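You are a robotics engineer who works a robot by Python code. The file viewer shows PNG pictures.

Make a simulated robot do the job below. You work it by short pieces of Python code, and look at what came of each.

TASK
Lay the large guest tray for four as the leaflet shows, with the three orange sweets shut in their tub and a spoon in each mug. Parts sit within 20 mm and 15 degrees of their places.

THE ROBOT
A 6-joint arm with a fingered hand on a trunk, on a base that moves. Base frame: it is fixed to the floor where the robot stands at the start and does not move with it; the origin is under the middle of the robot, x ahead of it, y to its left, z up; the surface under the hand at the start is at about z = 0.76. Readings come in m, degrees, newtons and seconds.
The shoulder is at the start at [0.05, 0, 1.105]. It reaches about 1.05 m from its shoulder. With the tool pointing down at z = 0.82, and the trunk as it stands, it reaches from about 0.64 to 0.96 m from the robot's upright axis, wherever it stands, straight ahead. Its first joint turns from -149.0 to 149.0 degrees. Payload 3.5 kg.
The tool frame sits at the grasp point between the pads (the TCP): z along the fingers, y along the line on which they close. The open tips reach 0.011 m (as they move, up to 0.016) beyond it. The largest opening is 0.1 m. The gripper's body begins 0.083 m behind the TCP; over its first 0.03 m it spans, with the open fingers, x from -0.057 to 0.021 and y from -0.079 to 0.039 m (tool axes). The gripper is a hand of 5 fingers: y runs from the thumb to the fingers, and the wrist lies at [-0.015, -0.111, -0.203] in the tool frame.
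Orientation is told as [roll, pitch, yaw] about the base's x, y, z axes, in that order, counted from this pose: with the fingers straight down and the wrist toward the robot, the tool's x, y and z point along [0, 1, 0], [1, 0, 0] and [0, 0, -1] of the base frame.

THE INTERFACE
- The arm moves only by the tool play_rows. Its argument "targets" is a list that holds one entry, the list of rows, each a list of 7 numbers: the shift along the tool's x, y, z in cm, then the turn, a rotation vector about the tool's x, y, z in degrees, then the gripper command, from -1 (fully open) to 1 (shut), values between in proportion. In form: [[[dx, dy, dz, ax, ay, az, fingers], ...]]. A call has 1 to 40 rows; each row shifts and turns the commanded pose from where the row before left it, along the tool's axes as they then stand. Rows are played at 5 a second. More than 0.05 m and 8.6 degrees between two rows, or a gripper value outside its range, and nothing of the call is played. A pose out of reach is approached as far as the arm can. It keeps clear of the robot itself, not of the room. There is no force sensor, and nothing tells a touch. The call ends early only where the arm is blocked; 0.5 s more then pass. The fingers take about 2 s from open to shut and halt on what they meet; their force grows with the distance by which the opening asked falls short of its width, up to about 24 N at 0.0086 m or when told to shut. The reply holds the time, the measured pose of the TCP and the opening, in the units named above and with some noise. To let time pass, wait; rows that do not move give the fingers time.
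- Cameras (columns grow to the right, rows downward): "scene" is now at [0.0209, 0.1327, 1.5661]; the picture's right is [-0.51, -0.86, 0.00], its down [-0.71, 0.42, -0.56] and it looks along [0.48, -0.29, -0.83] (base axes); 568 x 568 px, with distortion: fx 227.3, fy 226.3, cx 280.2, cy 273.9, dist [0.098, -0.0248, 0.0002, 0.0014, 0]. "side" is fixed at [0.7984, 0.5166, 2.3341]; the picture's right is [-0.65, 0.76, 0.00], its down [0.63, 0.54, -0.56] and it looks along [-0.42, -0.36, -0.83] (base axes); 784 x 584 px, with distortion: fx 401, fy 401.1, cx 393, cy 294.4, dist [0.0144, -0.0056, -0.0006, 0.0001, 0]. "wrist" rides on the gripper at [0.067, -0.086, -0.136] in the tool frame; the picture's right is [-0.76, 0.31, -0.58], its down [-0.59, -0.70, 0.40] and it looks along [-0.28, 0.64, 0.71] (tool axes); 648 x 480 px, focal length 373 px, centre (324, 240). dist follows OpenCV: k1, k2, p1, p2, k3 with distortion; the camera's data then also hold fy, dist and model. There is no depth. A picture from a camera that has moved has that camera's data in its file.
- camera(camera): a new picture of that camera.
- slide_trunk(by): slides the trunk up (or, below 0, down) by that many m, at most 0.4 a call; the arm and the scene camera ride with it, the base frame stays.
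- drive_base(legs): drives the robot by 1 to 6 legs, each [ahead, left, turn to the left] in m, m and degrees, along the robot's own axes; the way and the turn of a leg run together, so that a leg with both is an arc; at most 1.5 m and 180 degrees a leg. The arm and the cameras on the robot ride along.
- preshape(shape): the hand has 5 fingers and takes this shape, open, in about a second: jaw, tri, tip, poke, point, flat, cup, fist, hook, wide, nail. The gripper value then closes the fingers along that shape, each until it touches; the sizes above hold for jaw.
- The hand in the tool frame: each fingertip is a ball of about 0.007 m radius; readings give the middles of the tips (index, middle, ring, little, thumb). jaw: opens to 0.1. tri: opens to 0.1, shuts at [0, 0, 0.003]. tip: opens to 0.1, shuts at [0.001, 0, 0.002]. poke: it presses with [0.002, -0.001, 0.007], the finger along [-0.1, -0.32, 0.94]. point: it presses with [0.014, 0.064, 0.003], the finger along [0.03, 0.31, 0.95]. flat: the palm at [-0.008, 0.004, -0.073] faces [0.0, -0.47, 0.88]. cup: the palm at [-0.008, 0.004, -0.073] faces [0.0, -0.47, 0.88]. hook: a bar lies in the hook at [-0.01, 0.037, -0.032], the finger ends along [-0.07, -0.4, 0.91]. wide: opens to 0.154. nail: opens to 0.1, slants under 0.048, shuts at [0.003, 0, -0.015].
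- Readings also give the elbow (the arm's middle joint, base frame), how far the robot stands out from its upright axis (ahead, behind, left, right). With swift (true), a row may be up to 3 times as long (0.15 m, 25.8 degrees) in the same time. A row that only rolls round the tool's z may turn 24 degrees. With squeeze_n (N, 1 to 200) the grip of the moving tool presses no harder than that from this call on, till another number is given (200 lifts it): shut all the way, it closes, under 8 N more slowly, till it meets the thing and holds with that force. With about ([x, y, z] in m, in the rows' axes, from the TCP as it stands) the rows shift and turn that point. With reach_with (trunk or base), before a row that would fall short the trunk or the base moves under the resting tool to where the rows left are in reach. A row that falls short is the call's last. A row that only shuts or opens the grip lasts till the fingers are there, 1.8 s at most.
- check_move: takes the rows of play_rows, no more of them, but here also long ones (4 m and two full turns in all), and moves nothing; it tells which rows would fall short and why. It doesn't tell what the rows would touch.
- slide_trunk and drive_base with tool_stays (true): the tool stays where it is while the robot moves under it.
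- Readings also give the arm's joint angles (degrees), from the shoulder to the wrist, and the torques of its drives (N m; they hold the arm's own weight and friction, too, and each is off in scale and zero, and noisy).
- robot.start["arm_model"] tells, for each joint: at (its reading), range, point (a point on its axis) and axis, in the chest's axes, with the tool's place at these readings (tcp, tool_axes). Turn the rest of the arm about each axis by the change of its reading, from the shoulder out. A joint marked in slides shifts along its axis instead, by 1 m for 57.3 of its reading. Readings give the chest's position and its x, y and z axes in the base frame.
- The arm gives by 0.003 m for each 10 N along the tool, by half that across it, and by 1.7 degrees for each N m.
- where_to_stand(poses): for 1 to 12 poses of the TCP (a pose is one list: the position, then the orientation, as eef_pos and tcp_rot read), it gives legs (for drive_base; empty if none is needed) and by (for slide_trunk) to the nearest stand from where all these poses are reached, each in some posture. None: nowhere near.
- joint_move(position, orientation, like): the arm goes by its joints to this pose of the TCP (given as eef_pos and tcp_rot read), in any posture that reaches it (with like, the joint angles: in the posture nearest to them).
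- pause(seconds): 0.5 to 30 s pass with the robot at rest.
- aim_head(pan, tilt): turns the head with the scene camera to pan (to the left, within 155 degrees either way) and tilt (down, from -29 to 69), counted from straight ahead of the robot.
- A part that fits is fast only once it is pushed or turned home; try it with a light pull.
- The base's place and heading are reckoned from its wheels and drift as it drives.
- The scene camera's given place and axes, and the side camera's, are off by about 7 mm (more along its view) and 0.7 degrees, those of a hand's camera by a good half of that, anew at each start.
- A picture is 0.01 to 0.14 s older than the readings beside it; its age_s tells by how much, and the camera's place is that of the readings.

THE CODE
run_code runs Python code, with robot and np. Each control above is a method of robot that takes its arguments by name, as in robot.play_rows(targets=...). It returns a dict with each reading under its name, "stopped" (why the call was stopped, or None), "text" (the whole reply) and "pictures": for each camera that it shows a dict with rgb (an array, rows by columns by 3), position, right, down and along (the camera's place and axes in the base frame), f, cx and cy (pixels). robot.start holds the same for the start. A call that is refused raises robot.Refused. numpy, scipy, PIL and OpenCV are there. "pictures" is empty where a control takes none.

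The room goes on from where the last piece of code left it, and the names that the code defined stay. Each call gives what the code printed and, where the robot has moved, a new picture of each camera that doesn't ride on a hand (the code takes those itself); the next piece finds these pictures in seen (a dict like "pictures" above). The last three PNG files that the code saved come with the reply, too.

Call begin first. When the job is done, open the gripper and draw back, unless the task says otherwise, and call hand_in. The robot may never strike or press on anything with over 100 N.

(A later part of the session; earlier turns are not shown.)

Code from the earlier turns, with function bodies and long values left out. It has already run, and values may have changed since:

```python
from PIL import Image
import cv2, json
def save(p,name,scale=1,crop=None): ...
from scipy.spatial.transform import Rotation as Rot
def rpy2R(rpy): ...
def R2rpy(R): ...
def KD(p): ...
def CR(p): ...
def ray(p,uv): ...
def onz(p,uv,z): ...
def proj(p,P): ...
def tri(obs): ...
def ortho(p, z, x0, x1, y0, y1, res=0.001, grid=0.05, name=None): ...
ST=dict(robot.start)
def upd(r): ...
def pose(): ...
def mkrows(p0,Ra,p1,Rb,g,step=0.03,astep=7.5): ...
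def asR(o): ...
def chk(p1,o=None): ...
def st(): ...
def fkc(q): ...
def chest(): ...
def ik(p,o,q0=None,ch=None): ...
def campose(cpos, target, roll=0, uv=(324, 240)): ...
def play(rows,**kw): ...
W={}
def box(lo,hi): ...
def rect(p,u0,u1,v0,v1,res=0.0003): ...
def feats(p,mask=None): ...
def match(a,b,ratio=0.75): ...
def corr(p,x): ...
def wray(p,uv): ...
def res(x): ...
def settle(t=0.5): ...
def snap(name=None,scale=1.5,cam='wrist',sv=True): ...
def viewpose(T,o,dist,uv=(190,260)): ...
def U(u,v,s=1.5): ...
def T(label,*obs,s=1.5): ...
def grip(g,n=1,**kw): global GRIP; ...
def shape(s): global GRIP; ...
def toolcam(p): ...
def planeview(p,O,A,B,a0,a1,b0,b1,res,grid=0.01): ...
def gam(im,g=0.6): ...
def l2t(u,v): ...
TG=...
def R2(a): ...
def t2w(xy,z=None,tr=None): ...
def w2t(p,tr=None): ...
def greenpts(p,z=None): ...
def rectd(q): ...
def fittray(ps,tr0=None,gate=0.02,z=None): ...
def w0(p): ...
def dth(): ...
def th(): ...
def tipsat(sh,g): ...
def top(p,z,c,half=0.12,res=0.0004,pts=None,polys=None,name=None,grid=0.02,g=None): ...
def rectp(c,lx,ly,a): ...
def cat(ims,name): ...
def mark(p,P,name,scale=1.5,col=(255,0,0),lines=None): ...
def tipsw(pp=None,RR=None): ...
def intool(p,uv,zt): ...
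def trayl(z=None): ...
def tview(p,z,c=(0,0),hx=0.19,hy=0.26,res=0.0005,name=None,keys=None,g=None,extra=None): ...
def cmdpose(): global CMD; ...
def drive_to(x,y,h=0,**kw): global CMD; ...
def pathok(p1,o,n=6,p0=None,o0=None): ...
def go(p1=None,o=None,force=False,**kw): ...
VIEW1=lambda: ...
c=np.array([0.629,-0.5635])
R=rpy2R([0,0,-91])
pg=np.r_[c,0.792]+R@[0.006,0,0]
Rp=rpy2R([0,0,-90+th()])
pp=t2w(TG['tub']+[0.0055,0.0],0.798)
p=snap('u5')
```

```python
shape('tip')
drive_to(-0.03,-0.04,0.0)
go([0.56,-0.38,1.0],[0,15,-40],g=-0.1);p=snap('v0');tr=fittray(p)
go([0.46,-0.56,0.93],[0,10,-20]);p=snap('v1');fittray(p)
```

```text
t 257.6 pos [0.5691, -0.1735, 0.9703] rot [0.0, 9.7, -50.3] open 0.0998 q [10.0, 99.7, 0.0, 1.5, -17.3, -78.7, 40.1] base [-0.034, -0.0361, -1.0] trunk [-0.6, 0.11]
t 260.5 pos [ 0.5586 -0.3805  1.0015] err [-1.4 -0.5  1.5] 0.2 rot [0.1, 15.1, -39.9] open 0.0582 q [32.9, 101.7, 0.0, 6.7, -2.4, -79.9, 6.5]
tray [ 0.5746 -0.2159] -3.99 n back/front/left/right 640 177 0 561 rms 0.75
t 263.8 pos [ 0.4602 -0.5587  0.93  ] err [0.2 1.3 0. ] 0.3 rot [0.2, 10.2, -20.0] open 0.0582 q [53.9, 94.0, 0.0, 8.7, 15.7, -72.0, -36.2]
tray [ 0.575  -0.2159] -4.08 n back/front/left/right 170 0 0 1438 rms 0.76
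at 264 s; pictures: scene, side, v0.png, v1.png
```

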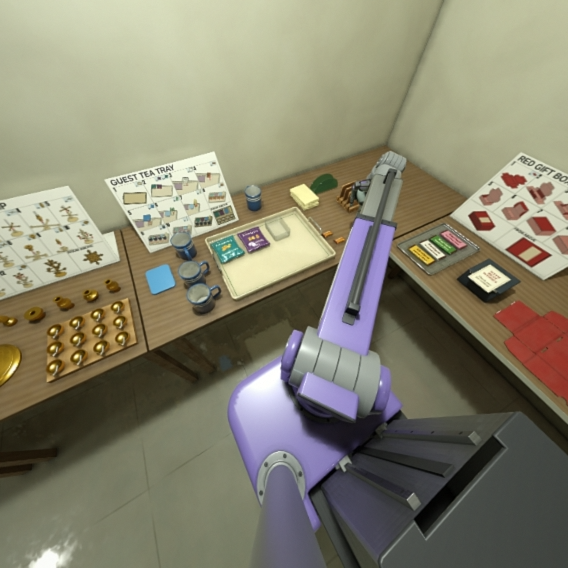

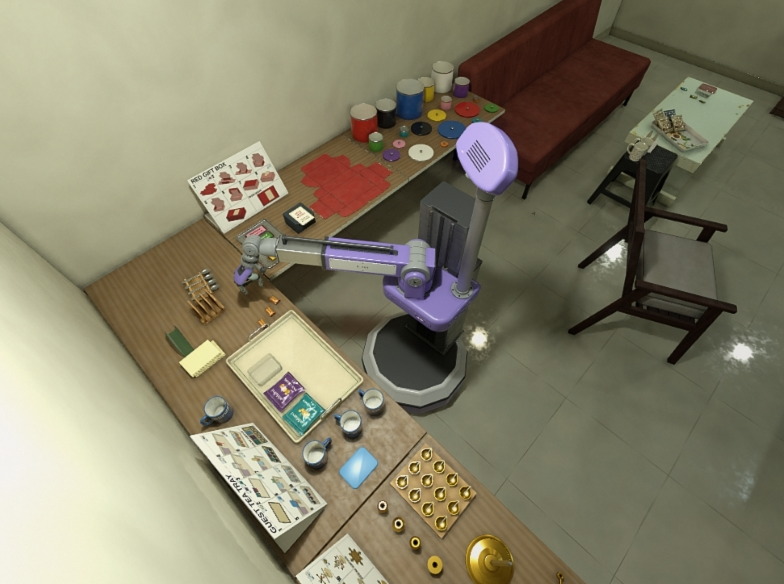

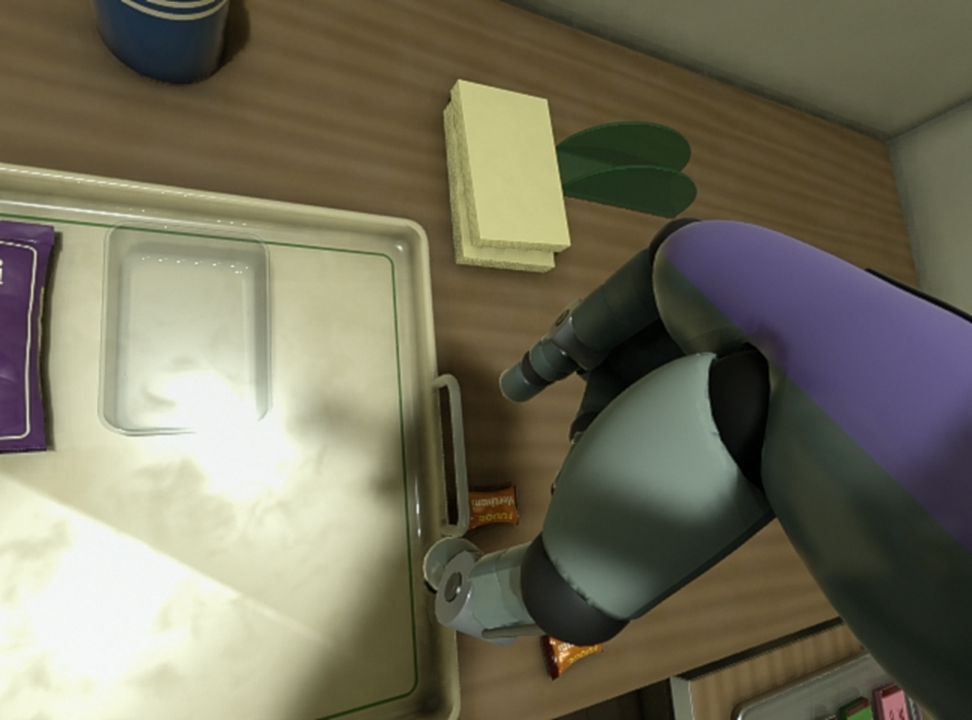

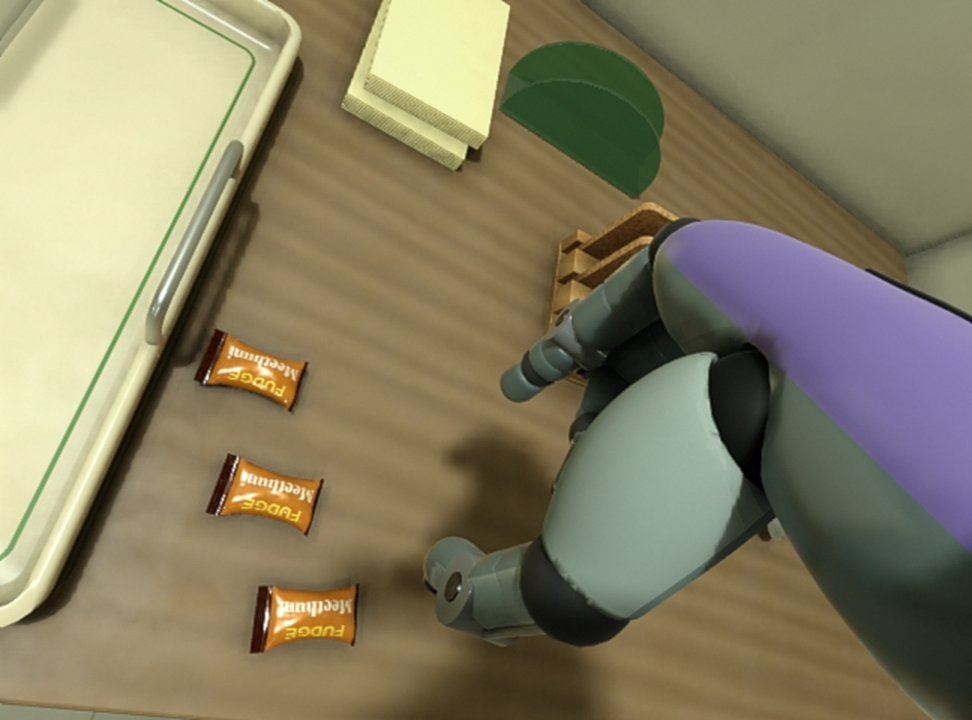

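```python
TRAY=np.array([0.5748,-0.2159,np.radians(-4.0)])
def quad(p,pts,z,s=1.5):
    P=onz(p,[U(*a,s) for a in pts],z)[:,:2];c=P.mean(0)
    d=(P[1]-P[0])+(P[2]-P[3]);e=(P[0]-P[3])+(P[1]-P[2])
    a1=np.degrees(np.arctan2(d[1],d[0]))+90;a2=np.degrees(np.arctan2(e[1],e[0]))
    print(c,'across',(np.linalg.norm(d)/2).round(4),'along',(np.linalg.norm(e)/2).round(4),'ang',a1.round(1),a2.round(1))
    return c,(a1*np.linalg.norm(d)+a2*np.linalg.norm(e))/(np.linalg.norm(d)+np.linalg.norm(e))
SW=[quad(W['v1'],q,0.766) for q in ([(216,328),(309,362),(290,411),(193,379)],[(228,453),(324,479),(307,534),(205,513)],[(259,586),(360,583),(355,646),(250,653)])]
tview(W['v0'],0.81,c=TG['tub'],hx=0.09,hy=0.09,res=0.0003,name='b.png',keys=['tub'],extra=[rectp(TG['tub'],0.117,0.084,0)],g=1.3)
def Rt(yaw,beta=0,alpha=0):
    # tool down with yaw, then turned by beta about the closing axis and alpha about tool x
    return rpy2R([0,0,yaw])@Rot.from_euler('y',beta,degrees=True).as_matrix()@Rot.from_euler('x',alpha,degrees=True).as_matrix()
c,a=SW[0];R=Rt(a,-8);pg=np.r_[c,0.768]-R@[0.0005,0,0.004]
go(pg+[0,0,0.07],R,g=0.05);go(pg+[0,0,0.02],R,step=0.02);p=snap('v2');mark(p,tipsw(pg)[[0,4]],'v2.png');print(ST['fingertips'])
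```

```text
[ 0.514  -0.4961] across 0.0507 along 0.0301 ang -4.7 -5.8
[ 0.4517 -0.5195] across 0.0507 along 0.0298 ang -3.5 -4.5
[ 0.3967 -0.5535] across 0.0513 along 0.03 ang 7.0 6.8
t 266.1 pos [ 0.5135 -0.4943  0.8396] err [-0.5  1.8 -2.4] 0.3 rot [-7.7, 0.1, -5.0] open 0.0507 q [48.0, 84.0, 0.0, 6.1, 24.5, -53.8, -55.3]
t 268.2 pos [ 0.5146 -0.4958  0.7921] err [0.6 0.3 0.1] 0.3 rot [-7.7, 0.1, -5.0] open 0.0507 q [48.0, 79.4, 0.0, 6.6, 26.1, -49.7, -57.9]
[[0.0002, 0.0312, 0.0033], [-0.0085, -0.0119, -0.0317], [-0.0248, -0.0168, -0.0406], [-0.0329, -0.0146, -0.0488], [-0.0005, -0.0324, 0.0034]]
at 268 s; pictures: scene, side, b.png, v2.png
```

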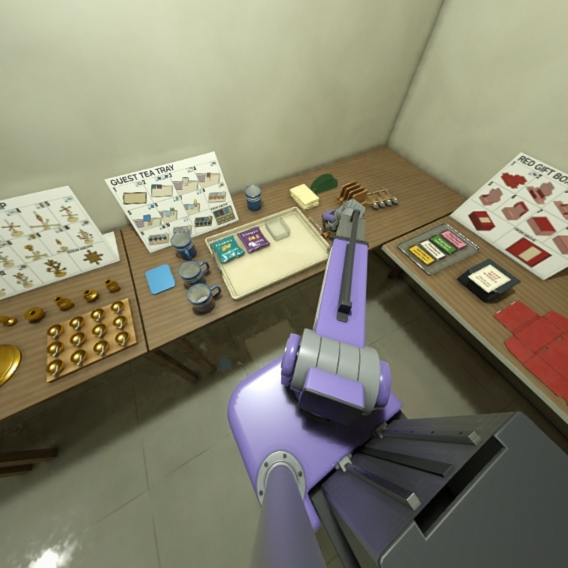

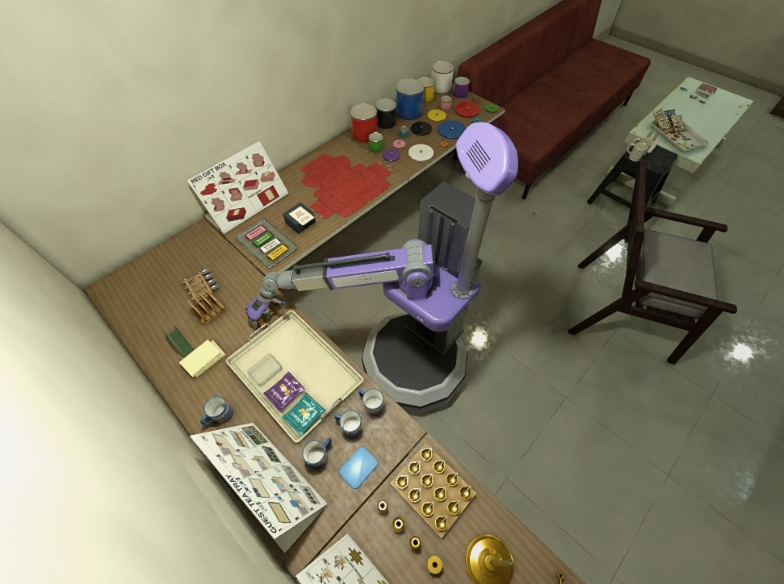

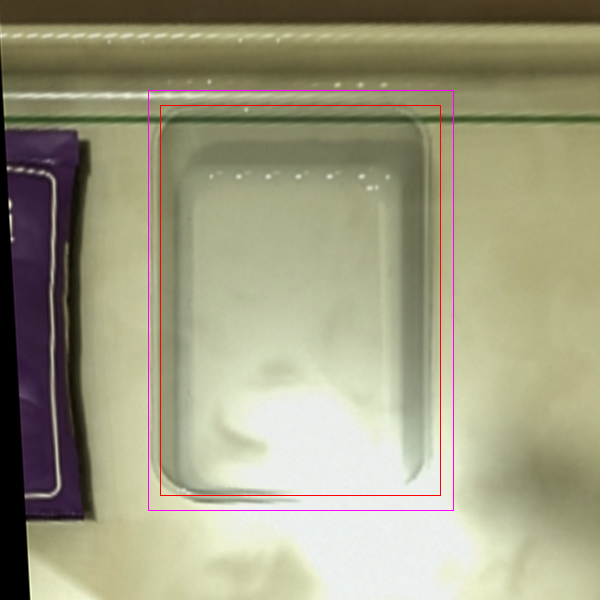

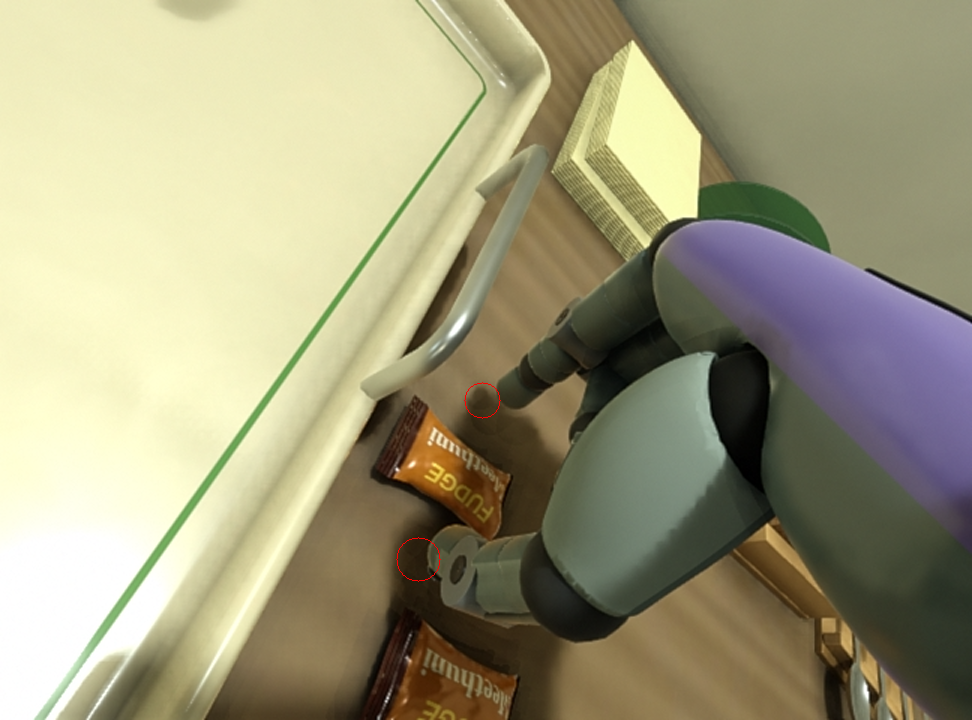

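```python
go(pg,R,step=0.007);print(ST['joint torques'])
grip(1,squeeze_n=5);grip(1);print(ST['opening'],ST['fingertips']);snap('v3',sv=False)
go(pg+[0,0,0.03],R,step=0.008);snap('v4',sv=False);print(ST['opening'])
cat([W[n]['rgb'] for n in('v3','v4')],'a.png')
```

```text
t 269.8 pos [ 0.5146 -0.4959  0.7718] err [ 0.6  0.2 -0.2] 0.4 rot [-7.7, 0.2, -5.0] open 0.0511 q [48.1, 77.6, 0.0, 6.8, 26.7, -48.1, -59.0]
[-0.54, 14.46, -0.12, -8.28, 0.52, 0.24, 0.05]
0.0294 [[0.0003, 0.0339, 0.0036], [-0.0083, -0.0147, -0.0462], [-0.0235, -0.0188, -0.0544], [-0.0324, -0.018, -0.0604], [-0.0001, -0.0067, 0.003]]
t 278.5 pos [ 0.5142 -0.4962  0.8029] err [ 0.2 -0.1  0.9] 0.3 rot [-7.7, 0.1, -5.0] open 0.029 q [48.2, 80.4, 0.0, 6.4, 25.8, -50.6, -57.4]
0.029
at 279 s; pictures: scene, side, a.png
```

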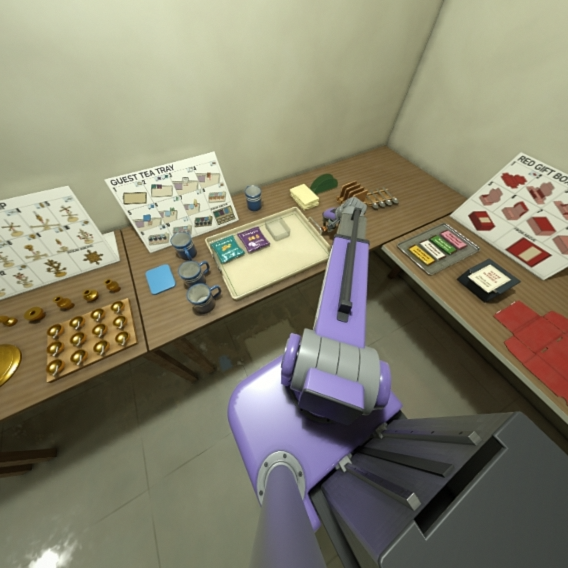

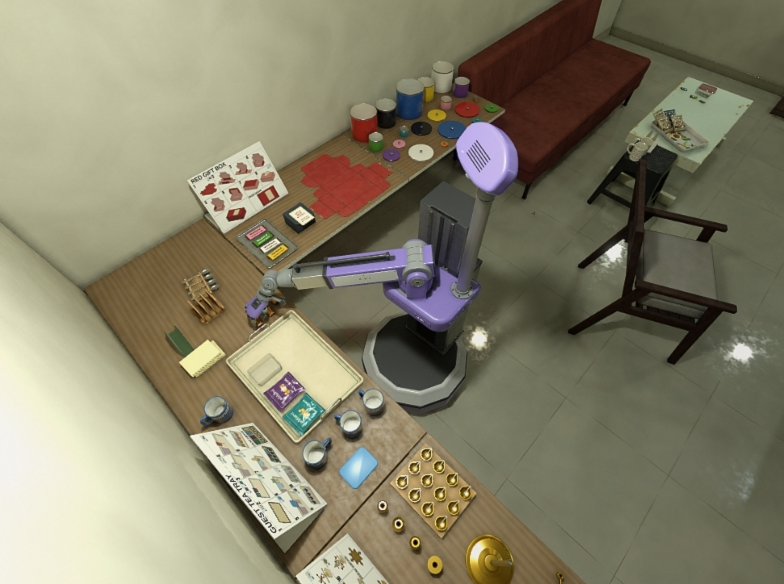

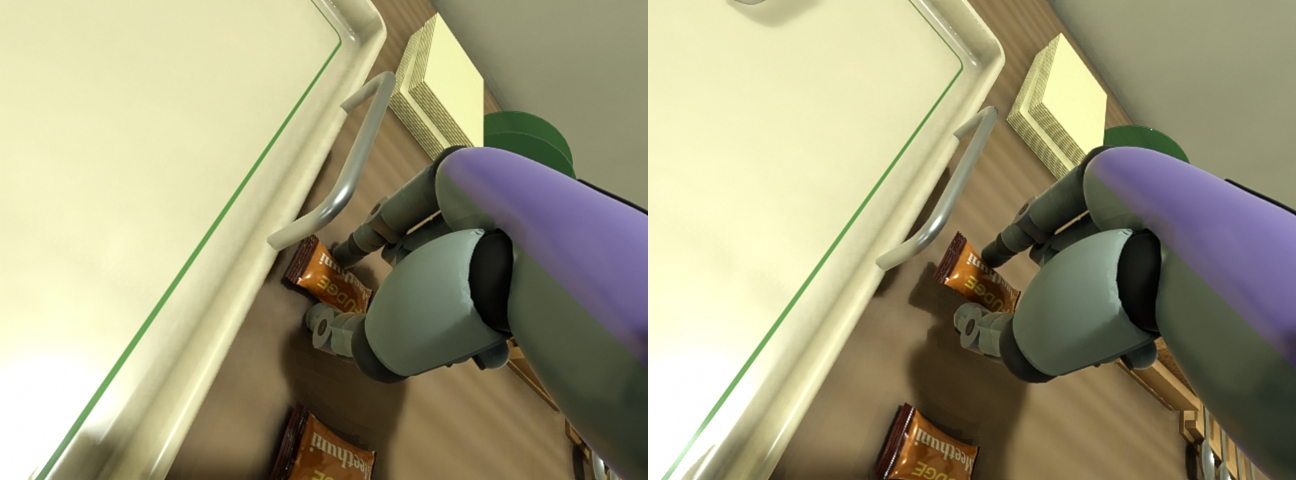

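```python
def onplane(p,uv,O,N):
    d=ray(p,uv);o=p['position'];P=o+d*(((np.array(O)-o)@N)/(d@N))[:,None];return P[0] if len(P)==1 else P
pp_,RR_=pose();a=onz(W['v4'],[(313,231),(292,282)],pp_[2]-0.0058)-pp_;print(a)
TUB=np.array([0.081,-0.083])
go(pg+[0,0,0.1],R,step=0.02)
Rp=Rt(th(),-8);pp=t2w(TUB+[0.0045,0],0.781)
go(pp+[0,0,0.1],Rp);go(pp+[0,0,0.05],Rp,step=0.02);p=snap('v5')
def tubl(z,lx=0.117,ly=0.084): return np.array([t2w(q,z) for q in rectp(TUB,lx,ly,0)])
mark(p,tipsw(pp)[[0,4]],'v5.png',lines=[tubl(0.81)]);print(ST['fingertips'])
```

```text
[[ 0.0311  0.0184 -0.0058]
 [-0.0011  0.0198 -0.0058]]
t 280.3 pos [ 0.5146 -0.4947  0.8724] err [0.6 1.4 0.4] 0.2 rot [-8.0, -0.2, -5.0] open 0.0288 q [48.1, 87.2, 0.0, 5.9, 23.9, -56.2, -54.1]
t 283.0 pos [ 0.6556 -0.3039  0.8805] err [ 1.3  0.8 -0.5] 0.3 rot [-8.3, 0.0, -4.1] open 0.0277 q [24.7, 88.0, 0.0, 5.9, 8.0, -50.9, -26.8]
t 284.8 pos [ 0.6564 -0.3049  0.8301] err [ 2.1 -0.2 -0.9] 0.4 rot [-8.4, 0.0, -4.1] open 0.0144 q [24.8, 83.1, 0.0, 6.1, 8.7, -46.1, -27.9]
[[-0.0002, 0.0202, 0.0036], [-0.0091, -0.0122, -0.0352], [-0.0246, -0.0158, -0.0413], [-0.0328, -0.0152, -0.0486], [0.0021, -0.0058, 0.0034]]
at 285 s; pictures: scene, side, v5.png
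```

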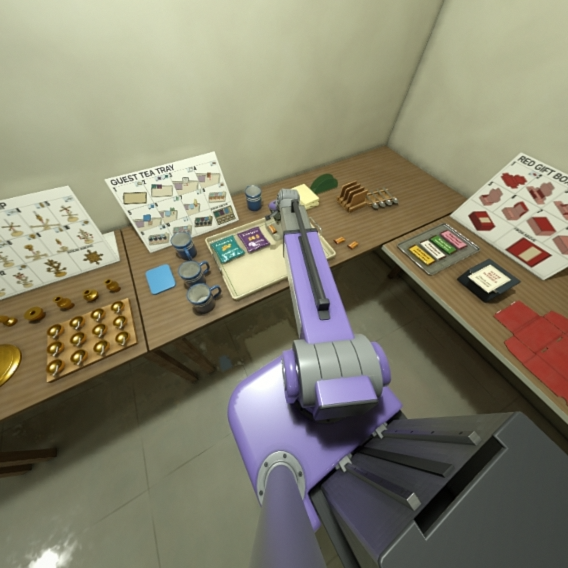

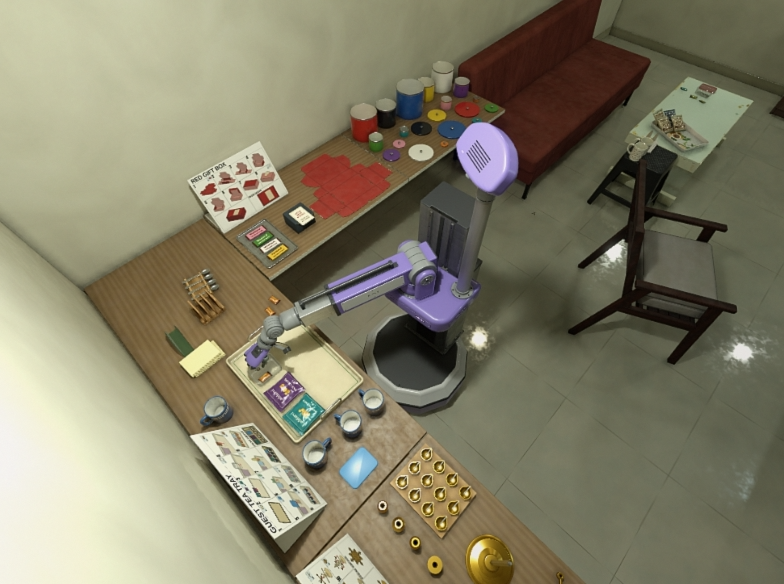

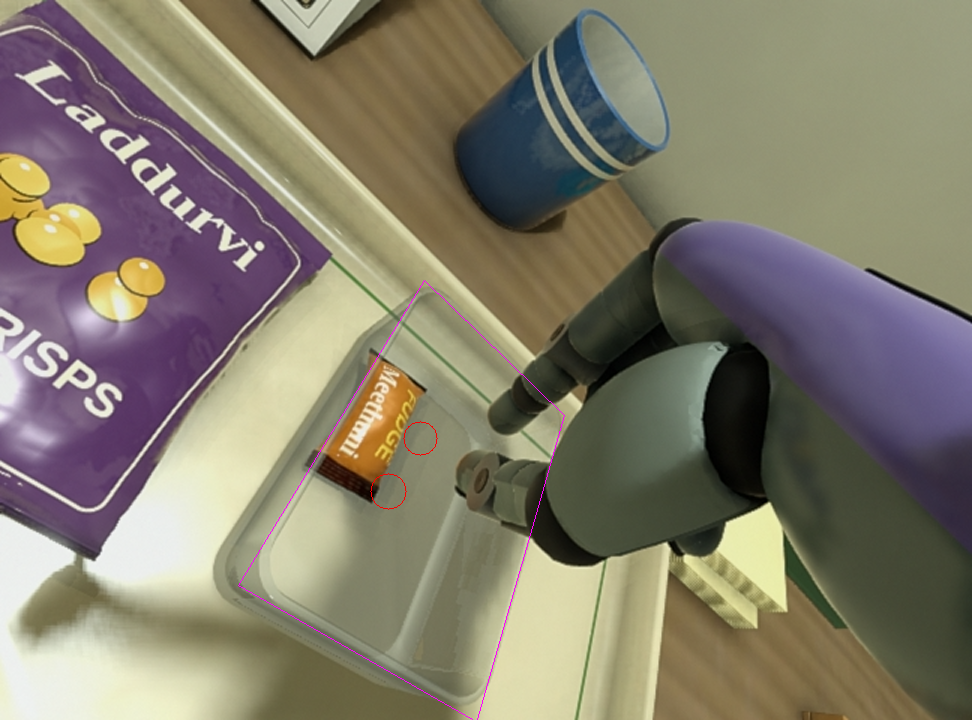

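```python
go(pp+[0,0,0.12],Rp)
shape('poke');print(ST['fingertips'],ST['opening'])
go(t2w([0.08,-0.11],0.92),[0,15,-50]);p=snap('v6');fittray(p)
cat([tview(W[n],z,c=TUB,hx=0.08,hy=0.07,res=0.0003,keys=['c1'],extra=[rectp(TUB,0.117,0.084,0)],g=1.2) for n,z in(('v6',0.81),('v6',0.773),('v5',0.773))],'b.png')
```

```text
t 287.3 pos [ 0.6554 -0.3065  0.8999] err [ 1.1 -1.8 -1.1] 0.2 rot [-8.0, -0.2, -4.1] open 0.0017 q [25.0, 89.9, 0.0, 5.8, 8.5, -52.8, -26.9]
[[0.0022, 0.0068, 0.0019], [-0.0086, -0.0099, -0.0292], [-0.0241, -0.0145, -0.0373], [-0.0363, -0.0128, -0.0404], [0.011, 0.0011, -0.0348]] 0.0003
t 291.4 pos [ 0.6453 -0.3306  0.9206] err [-1.6  0.6  0.6] 0.3 rot [0.1, 15.0, -50.3] open 0.0003 q [23.9, 93.6, 0.0, 9.1, -9.7, -73.9, 27.0]
tray [ 0.5752 -0.2155] -4.06 n back/front/left/right 790 0 0 251 rms 0.76
at 291 s; pictures: scene, side, v6.png, b.png
```

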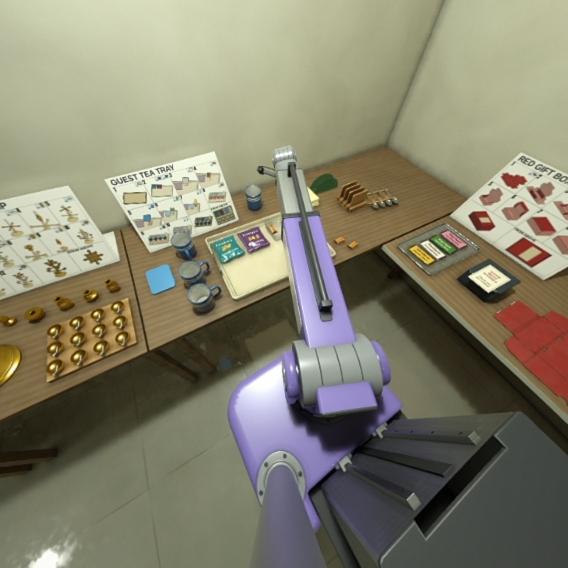

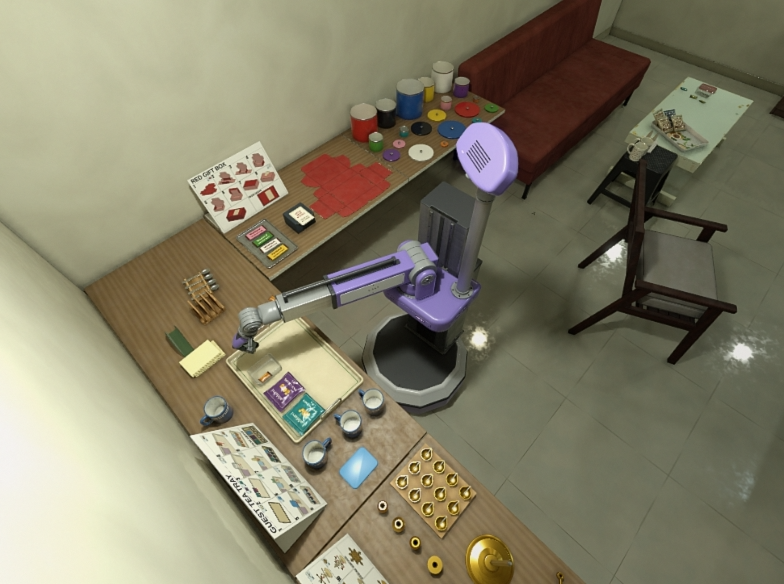

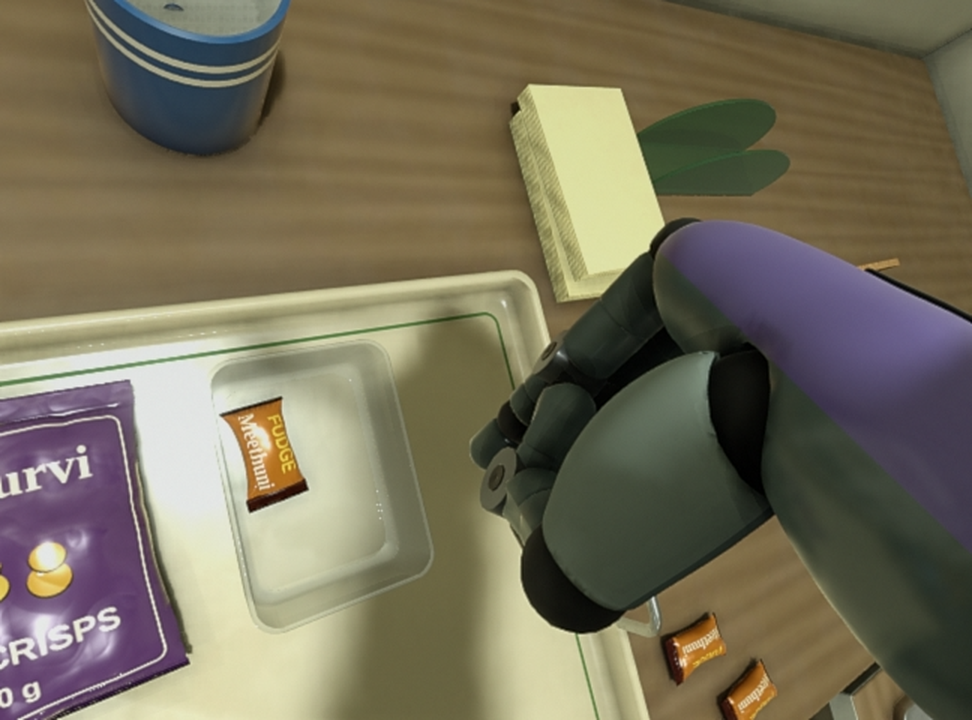

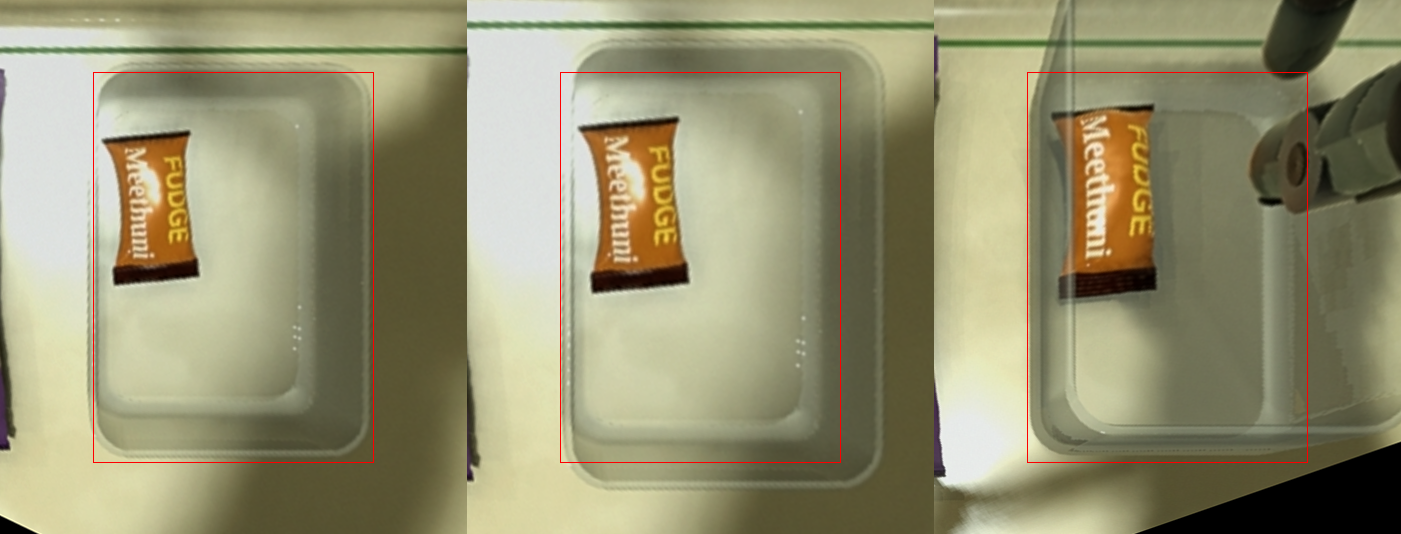

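```python
TUB=np.array([0.083,-0.083])
shape('jaw');Rq=rpy2R([0,0,-90+th()])
def thumb(X,Y,z,**kw):
    f=np.array(ST['fingertips'])[4]; f=np.array([0,f[1],0.003])
    return go(t2w(TUB+[X,Y],z)-Rq@f,Rq,**kw)
def tubview(p,z=0.773,**kw): return tview(p,z,c=TUB,hx=0.08,hy=0.07,res=0.0003,keys=['c1'],extra=[rectp(TUB,0.104,0.072,0)],g=1.0,**kw)
thumb(0.0455,0.014,0.88);thumb(0.0455,0.014,0.822,step=0.02);p=snap('v7')
mark(p,[t2w(TUB+[0.0455,0.014],z) for z in(0.81,0.7765)],'v7.png',lines=[tubl(0.81)]);print(ST['fingertips'])
```

```text
t 294.8 pos [ 0.6947 -0.3471  0.8839] err [0.3 0.3 0.9] 0.2 rot [0.1, -0.2, -94.0] open 0.0987 q [16.2, 88.6, 0.0, 12.5, -36.6, -81.1, 80.9]
t 296.4 pos [ 0.6936 -0.3521  0.8255] err [-0.6 -1.1  0.5] 0.2 rot [0.1, -0.2, -94.0] open 0.0987 q [16.5, 83.7, 0.0, 12.8, -37.2, -77.0, 83.6]
[[0.007, 0.0548, -0.0004], [-0.0118, 0.0576, 0.0056], [-0.0277, 0.0568, 0.0007], [-0.0443, 0.0535, -0.0217], [0.0003, -0.0574, 0.0034]]
at 296 s; pictures: scene, side, v7.png
```

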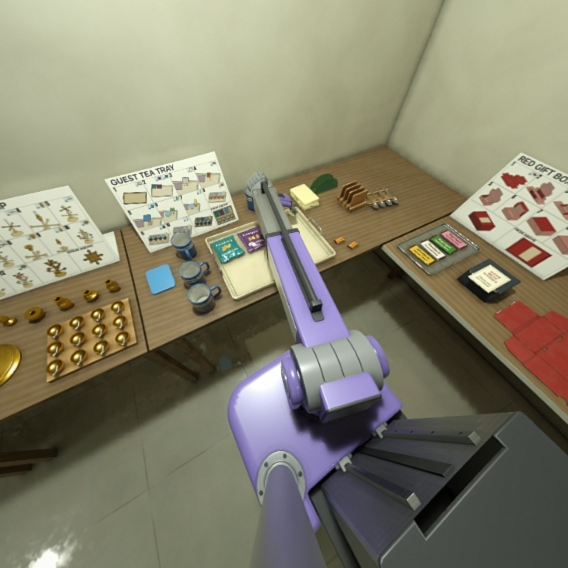

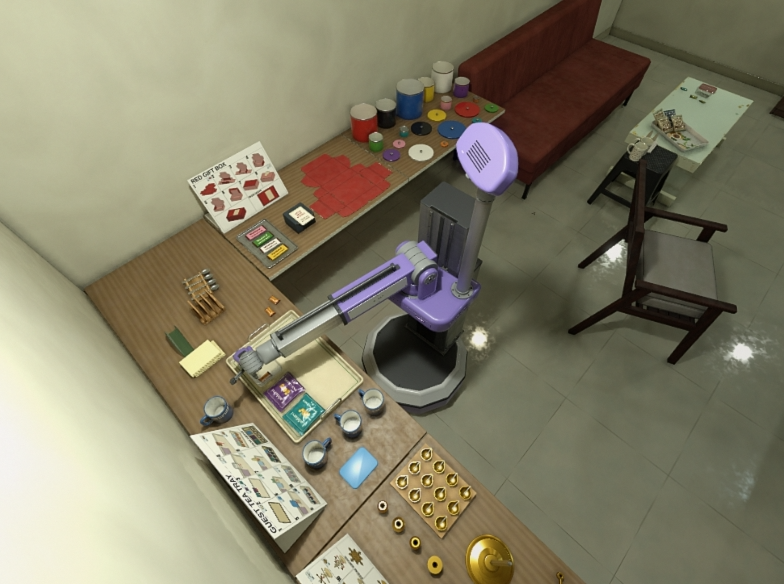

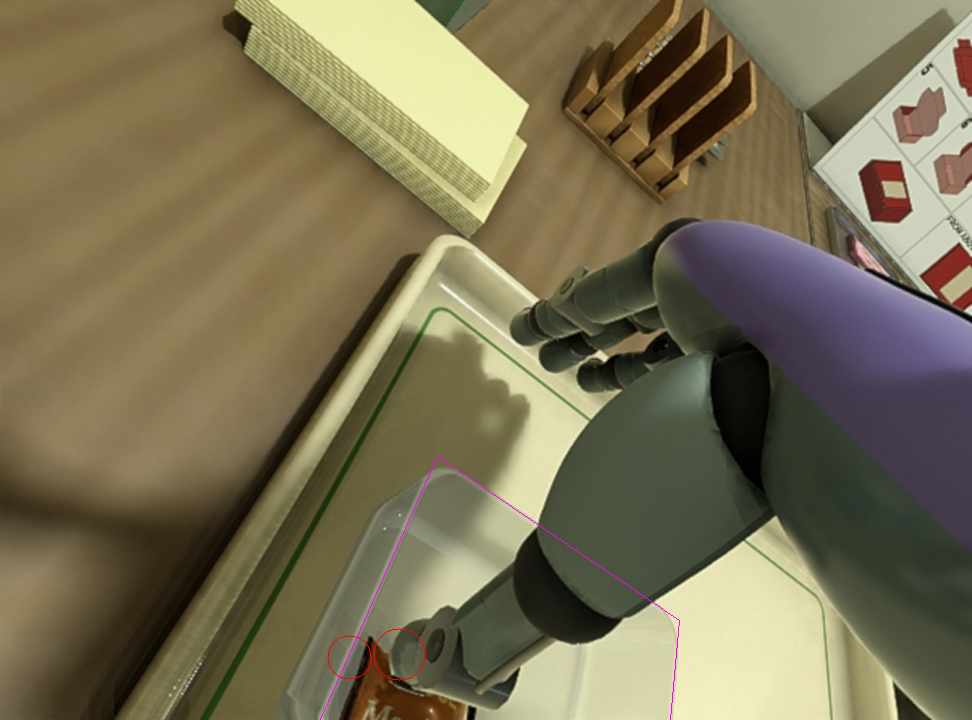

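```python
thumb(0.045,0.012,0.79,step=0.008);snap('v8',sv=False)
thumb(0.045,0.012,0.777,step=0.004);snap('v9',sv=False);print(ST['fingertips'],ST['joint torques'])
thumb(0.03,0.012,0.7765,step=0.004);snap('v10',sv=False)
thumb(0.015,0.012,0.7765,step=0.004);snap('v11',sv=False)
def grid4(ns,name,crop=None,s=1):
    ims=[W[n]['rgb'] if crop is None else W[n]['rgb'][crop[1]:crop[3],crop[0]:crop[2]] for n in ns]
    ims=[cv2.resize(i,None,fx=s,fy=s,interpolation=cv2.INTER_CUBIC) for i in ims]
    if len(ims)%2: ims.append(ims[0]*0)
    Image.fromarray(np.vstack([np.hstack(ims[i:i+2]) for i in range(0,len(ims),2)])).save(name)
grid4(['v8','v9','v10','v11'],'a.png',(120,230,480,480),1.6)
```

```text
t 298.3 pos [ 0.693  -0.3523  0.7927] err [-0.5  0.6 -0.3] 0.4 rot [-0.4, 0.0, -94.0] open 0.0987 q [16.6, 81.3, 0.0, 13.1, -37.4, -75.5, 84.7]
t 300.3 pos [ 0.6934 -0.3518  0.7797] err [-0.1  1.1 -0.3] 0.4 rot [-0.4, 0.0, -94.0] open 0.0987 q [16.6, 80.2, 0.0, 13.2, -37.5, -74.6, 85.4]
[[0.007, 0.0548, -0.0004], [-0.0118, 0.0576, 0.0056], [-0.0277, 0.0568, 0.0007], [-0.0443, 0.0535, -0.0217], [0.0003, -0.0574, 0.0034]] [-0.75, 17.93, -0.06, -6.63, -1.03, 0.03, -0.04]
t 302.5 pos [ 0.679  -0.3524  0.7797] err [ 0.4 -0.5  0.2] 0.6 rot [0.4, 0.5, -94.1] open 0.0999 q [17.1, 80.0, 0.0, 12.3, -37.0, -73.7, 85.4]
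t 304.3 pos [ 0.6646 -0.3516  0.7801] err [ 1.  -0.3  0.6] 0.3 rot [0.1, 0.2, -94.2] open 0.0979 q [17.4, 79.8, 0.0, 11.6, -37.2, -73.6, 85.2]
at 304 s; pictures: scene, side, a.png
```

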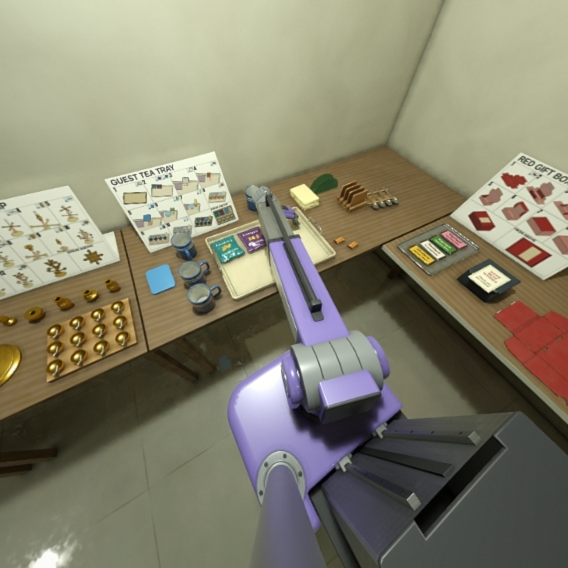

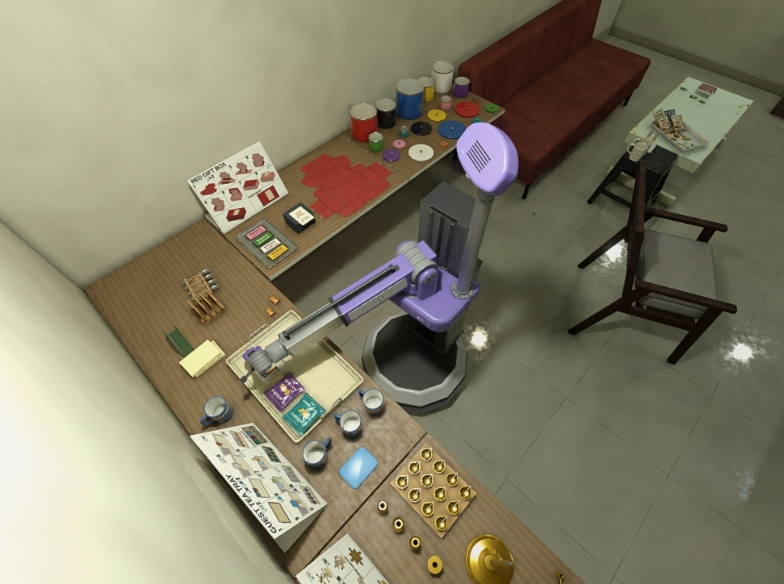

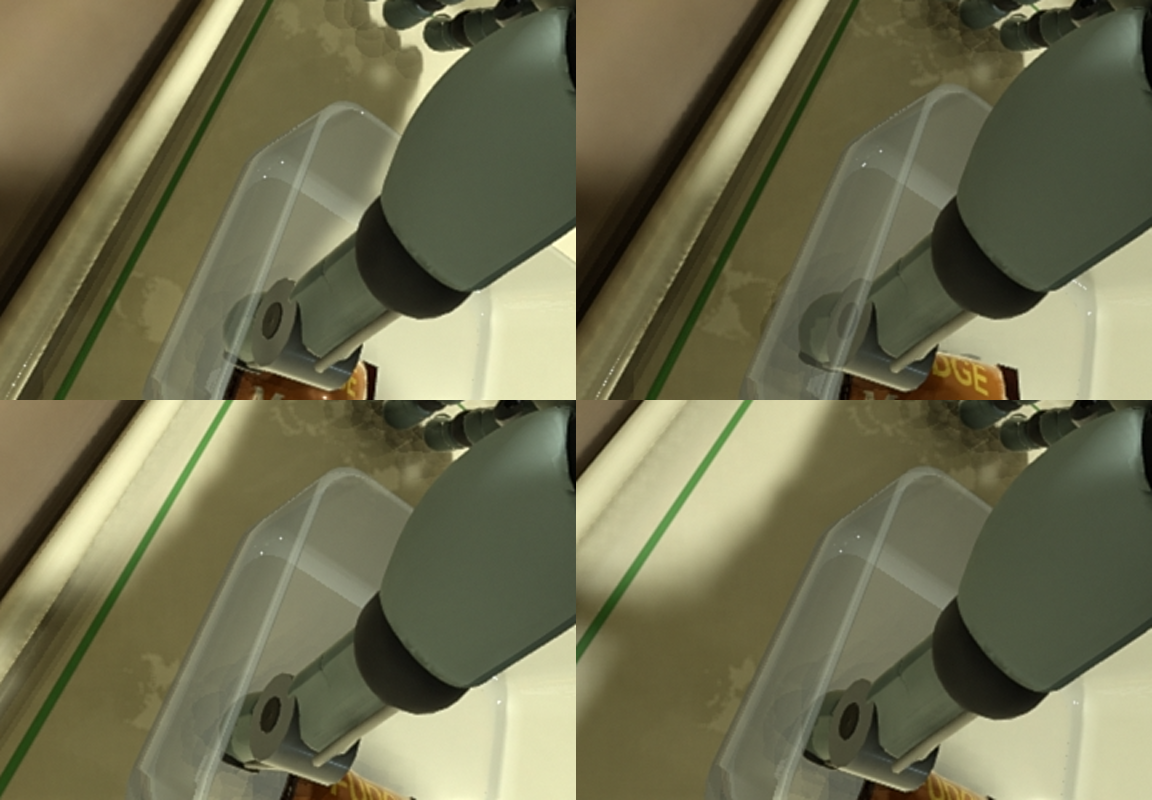

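```python
print(ST['fingertips'],ST['joint torques'])
thumb(0.036,0.012,0.7765,step=0.004);snap('v12',sv=False)
thumb(0.035,0.012,0.83,step=0.008)
VT=lambda: go(t2w([0.08,-0.11],0.92),[0,15,-50])
thumb(0.035,0.012,0.88);VT();p=snap('v13',sv=False);fittray(p)
cat([tubview(p,0.81),tubview(p)],'b.png')
```

```text
[[0.007, 0.0548, -0.0004], [-0.0118, 0.0576, 0.0056], [-0.0277, 0.0568, 0.0007], [-0.0443, 0.0535, -0.0217], [0.0006, -0.0567, 0.0019]] [0.27, 15.44, 0.37, -6.2, -1.02, 0.03, -0.05]
t 306.4 pos [ 0.6818 -0.3505  0.7796] err [-2.8  1.1  0.1] 0.1 rot [0.0, 0.1, -94.1] open 0.0992 q [16.8, 80.0, 0.0, 12.6, -37.3, -74.1, 85.5]
t 308.8 pos [ 0.6847 -0.353   0.8331] err [ 1.2 -0.2  0.1] 0.2 rot [0.0, 0.0, -94.2] open 0.0992 q [16.9, 84.4, 0.0, 12.2, -36.8, -77.5, 82.8]
t 310.1 pos [ 0.6847 -0.355   0.8837] err [ 1.2 -2.2  0.7] 0.2 rot [0.0, 0.0, -94.2] open 0.0992 q [17.0, 88.5, 0.0, 12.1, -36.3, -80.8, 80.2]
t 312.4 pos [ 0.6454 -0.3308  0.9194] err [-1.5  0.4 -0.6] 0.3 rot [0.1, 14.9, -49.7] open 0.0992 q [23.9, 93.5, 0.0, 9.1, -9.5, -73.5, 26.4]
tray [ 0.5745 -0.2167] -3.97 n back/front/left/right 722 0 0 384 rms 0.77
at 312 s; pictures: scene, side, b.png
```

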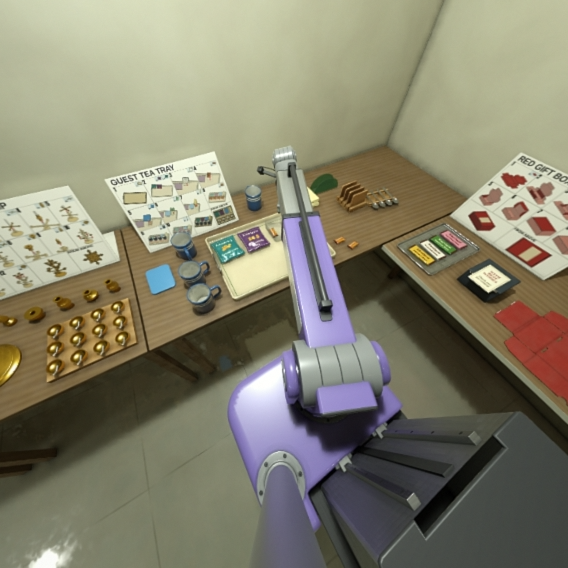

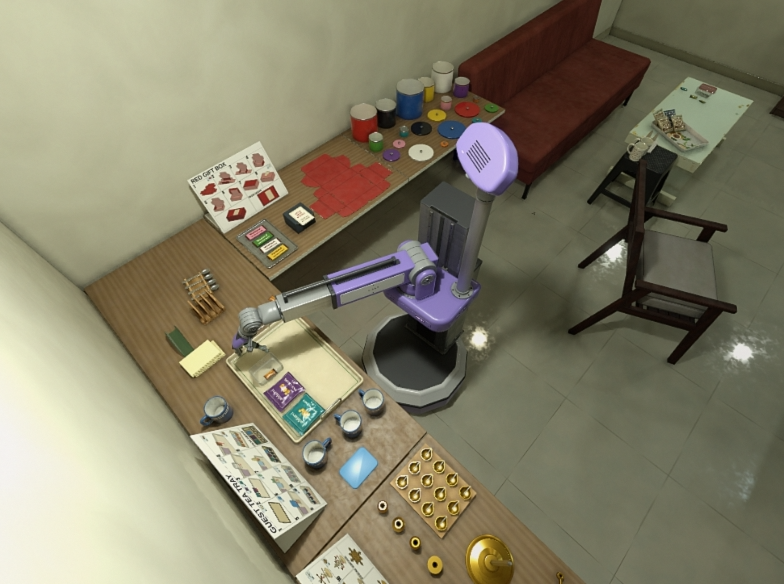

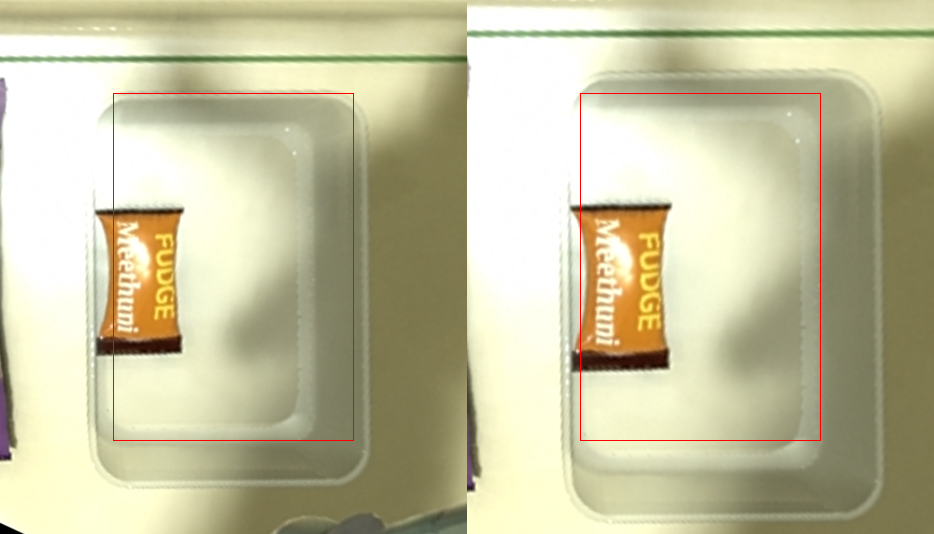

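```python
TUB=np.array([0.076,-0.083])
thumb(0.042,0.026,0.87);thumb(0.042,0.026,0.80,step=0.015);thumb(0.042,0.026,0.7795,step=0.005);snap('v14',sv=False)
thumb(0.034,0.026,0.7795,step=0.004);snap('v15',sv=False)
thumb(0.022,0.015,0.7795,step=0.003);snap('v16',sv=False)
thumb(0.012,0.008,0.7795,step=0.003);snap('v17',sv=False)
thumb(0.016,0.010,0.7805,step=0.004,quiet=True);thumb(0.016,0.010,0.87,step=0.02,quiet=True);VT();p=snap('v18',sv=False)
grid4(['v14','v15','v16','v17'],'a.png',(120,230,480,480),1.4)
cat([tubview(p,0.81),tubview(p)],'b.png')
```

```text
t 315.0 pos [ 0.6846 -0.3389  0.8732] err [ 0.1 -0.   0.2] 0.1 rot [0.0, 0.1, -93.9] open 0.0992 q [15.8, 87.6, 0.0, 11.8, -36.5, -80.6, 81.6]
t 316.9 pos [ 0.6836 -0.3371  0.8038] err [-0.9  1.8  0.8] 0.1 rot [0.0, 0.1, -93.9] open 0.0992 q [15.7, 81.9, 0.0, 12.1, -37.2, -76.1, 85.2]
t 318.9 pos [ 0.6845 -0.3389  0.7834] err [ 0.  -0.   0.9] 0.1 rot [0.0, 0.1, -93.9] open 0.0992 q [15.7, 80.2, 0.0, 12.4, -37.5, -74.7, 86.3]
t 320.3 pos [ 0.6777 -0.3359  0.7818] err [ 1.2  2.4 -0.7] 0.5 rot [-0.2, -0.4, -93.9] open 0.0992 q [15.7, 80.0, 0.0, 12.0, -38.0, -74.8, 86.3]
t 322.6 pos [ 0.664  -0.3488  0.7832] err [ 0.2 -0.4  0.7] 0.1 rot [0.0, 0.1, -93.9] open 0.0992 q [17.1, 79.9, 0.0, 11.4, -37.4, -73.7, 85.2]
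t 324.4 pos [ 0.6539 -0.3548  0.7825] err [ 0.6 -0.1  0. ] 0.1 rot [0.0, 0.1, -93.9] open 0.0992 q [17.9, 79.8, 0.0, 11.0, -37.4, -73.2, 84.6]
t 330.1 pos [ 0.6457 -0.3315  0.9195] err [-1.2 -0.3 -0.5] 0.2 rot [-0.1, 14.8, -50.1] open 0.0992 q [23.9, 93.6, 0.0, 9.1, -9.9, -73.6, 26.8]
at 330 s; pictures: scene, side, a.png, b.png
```

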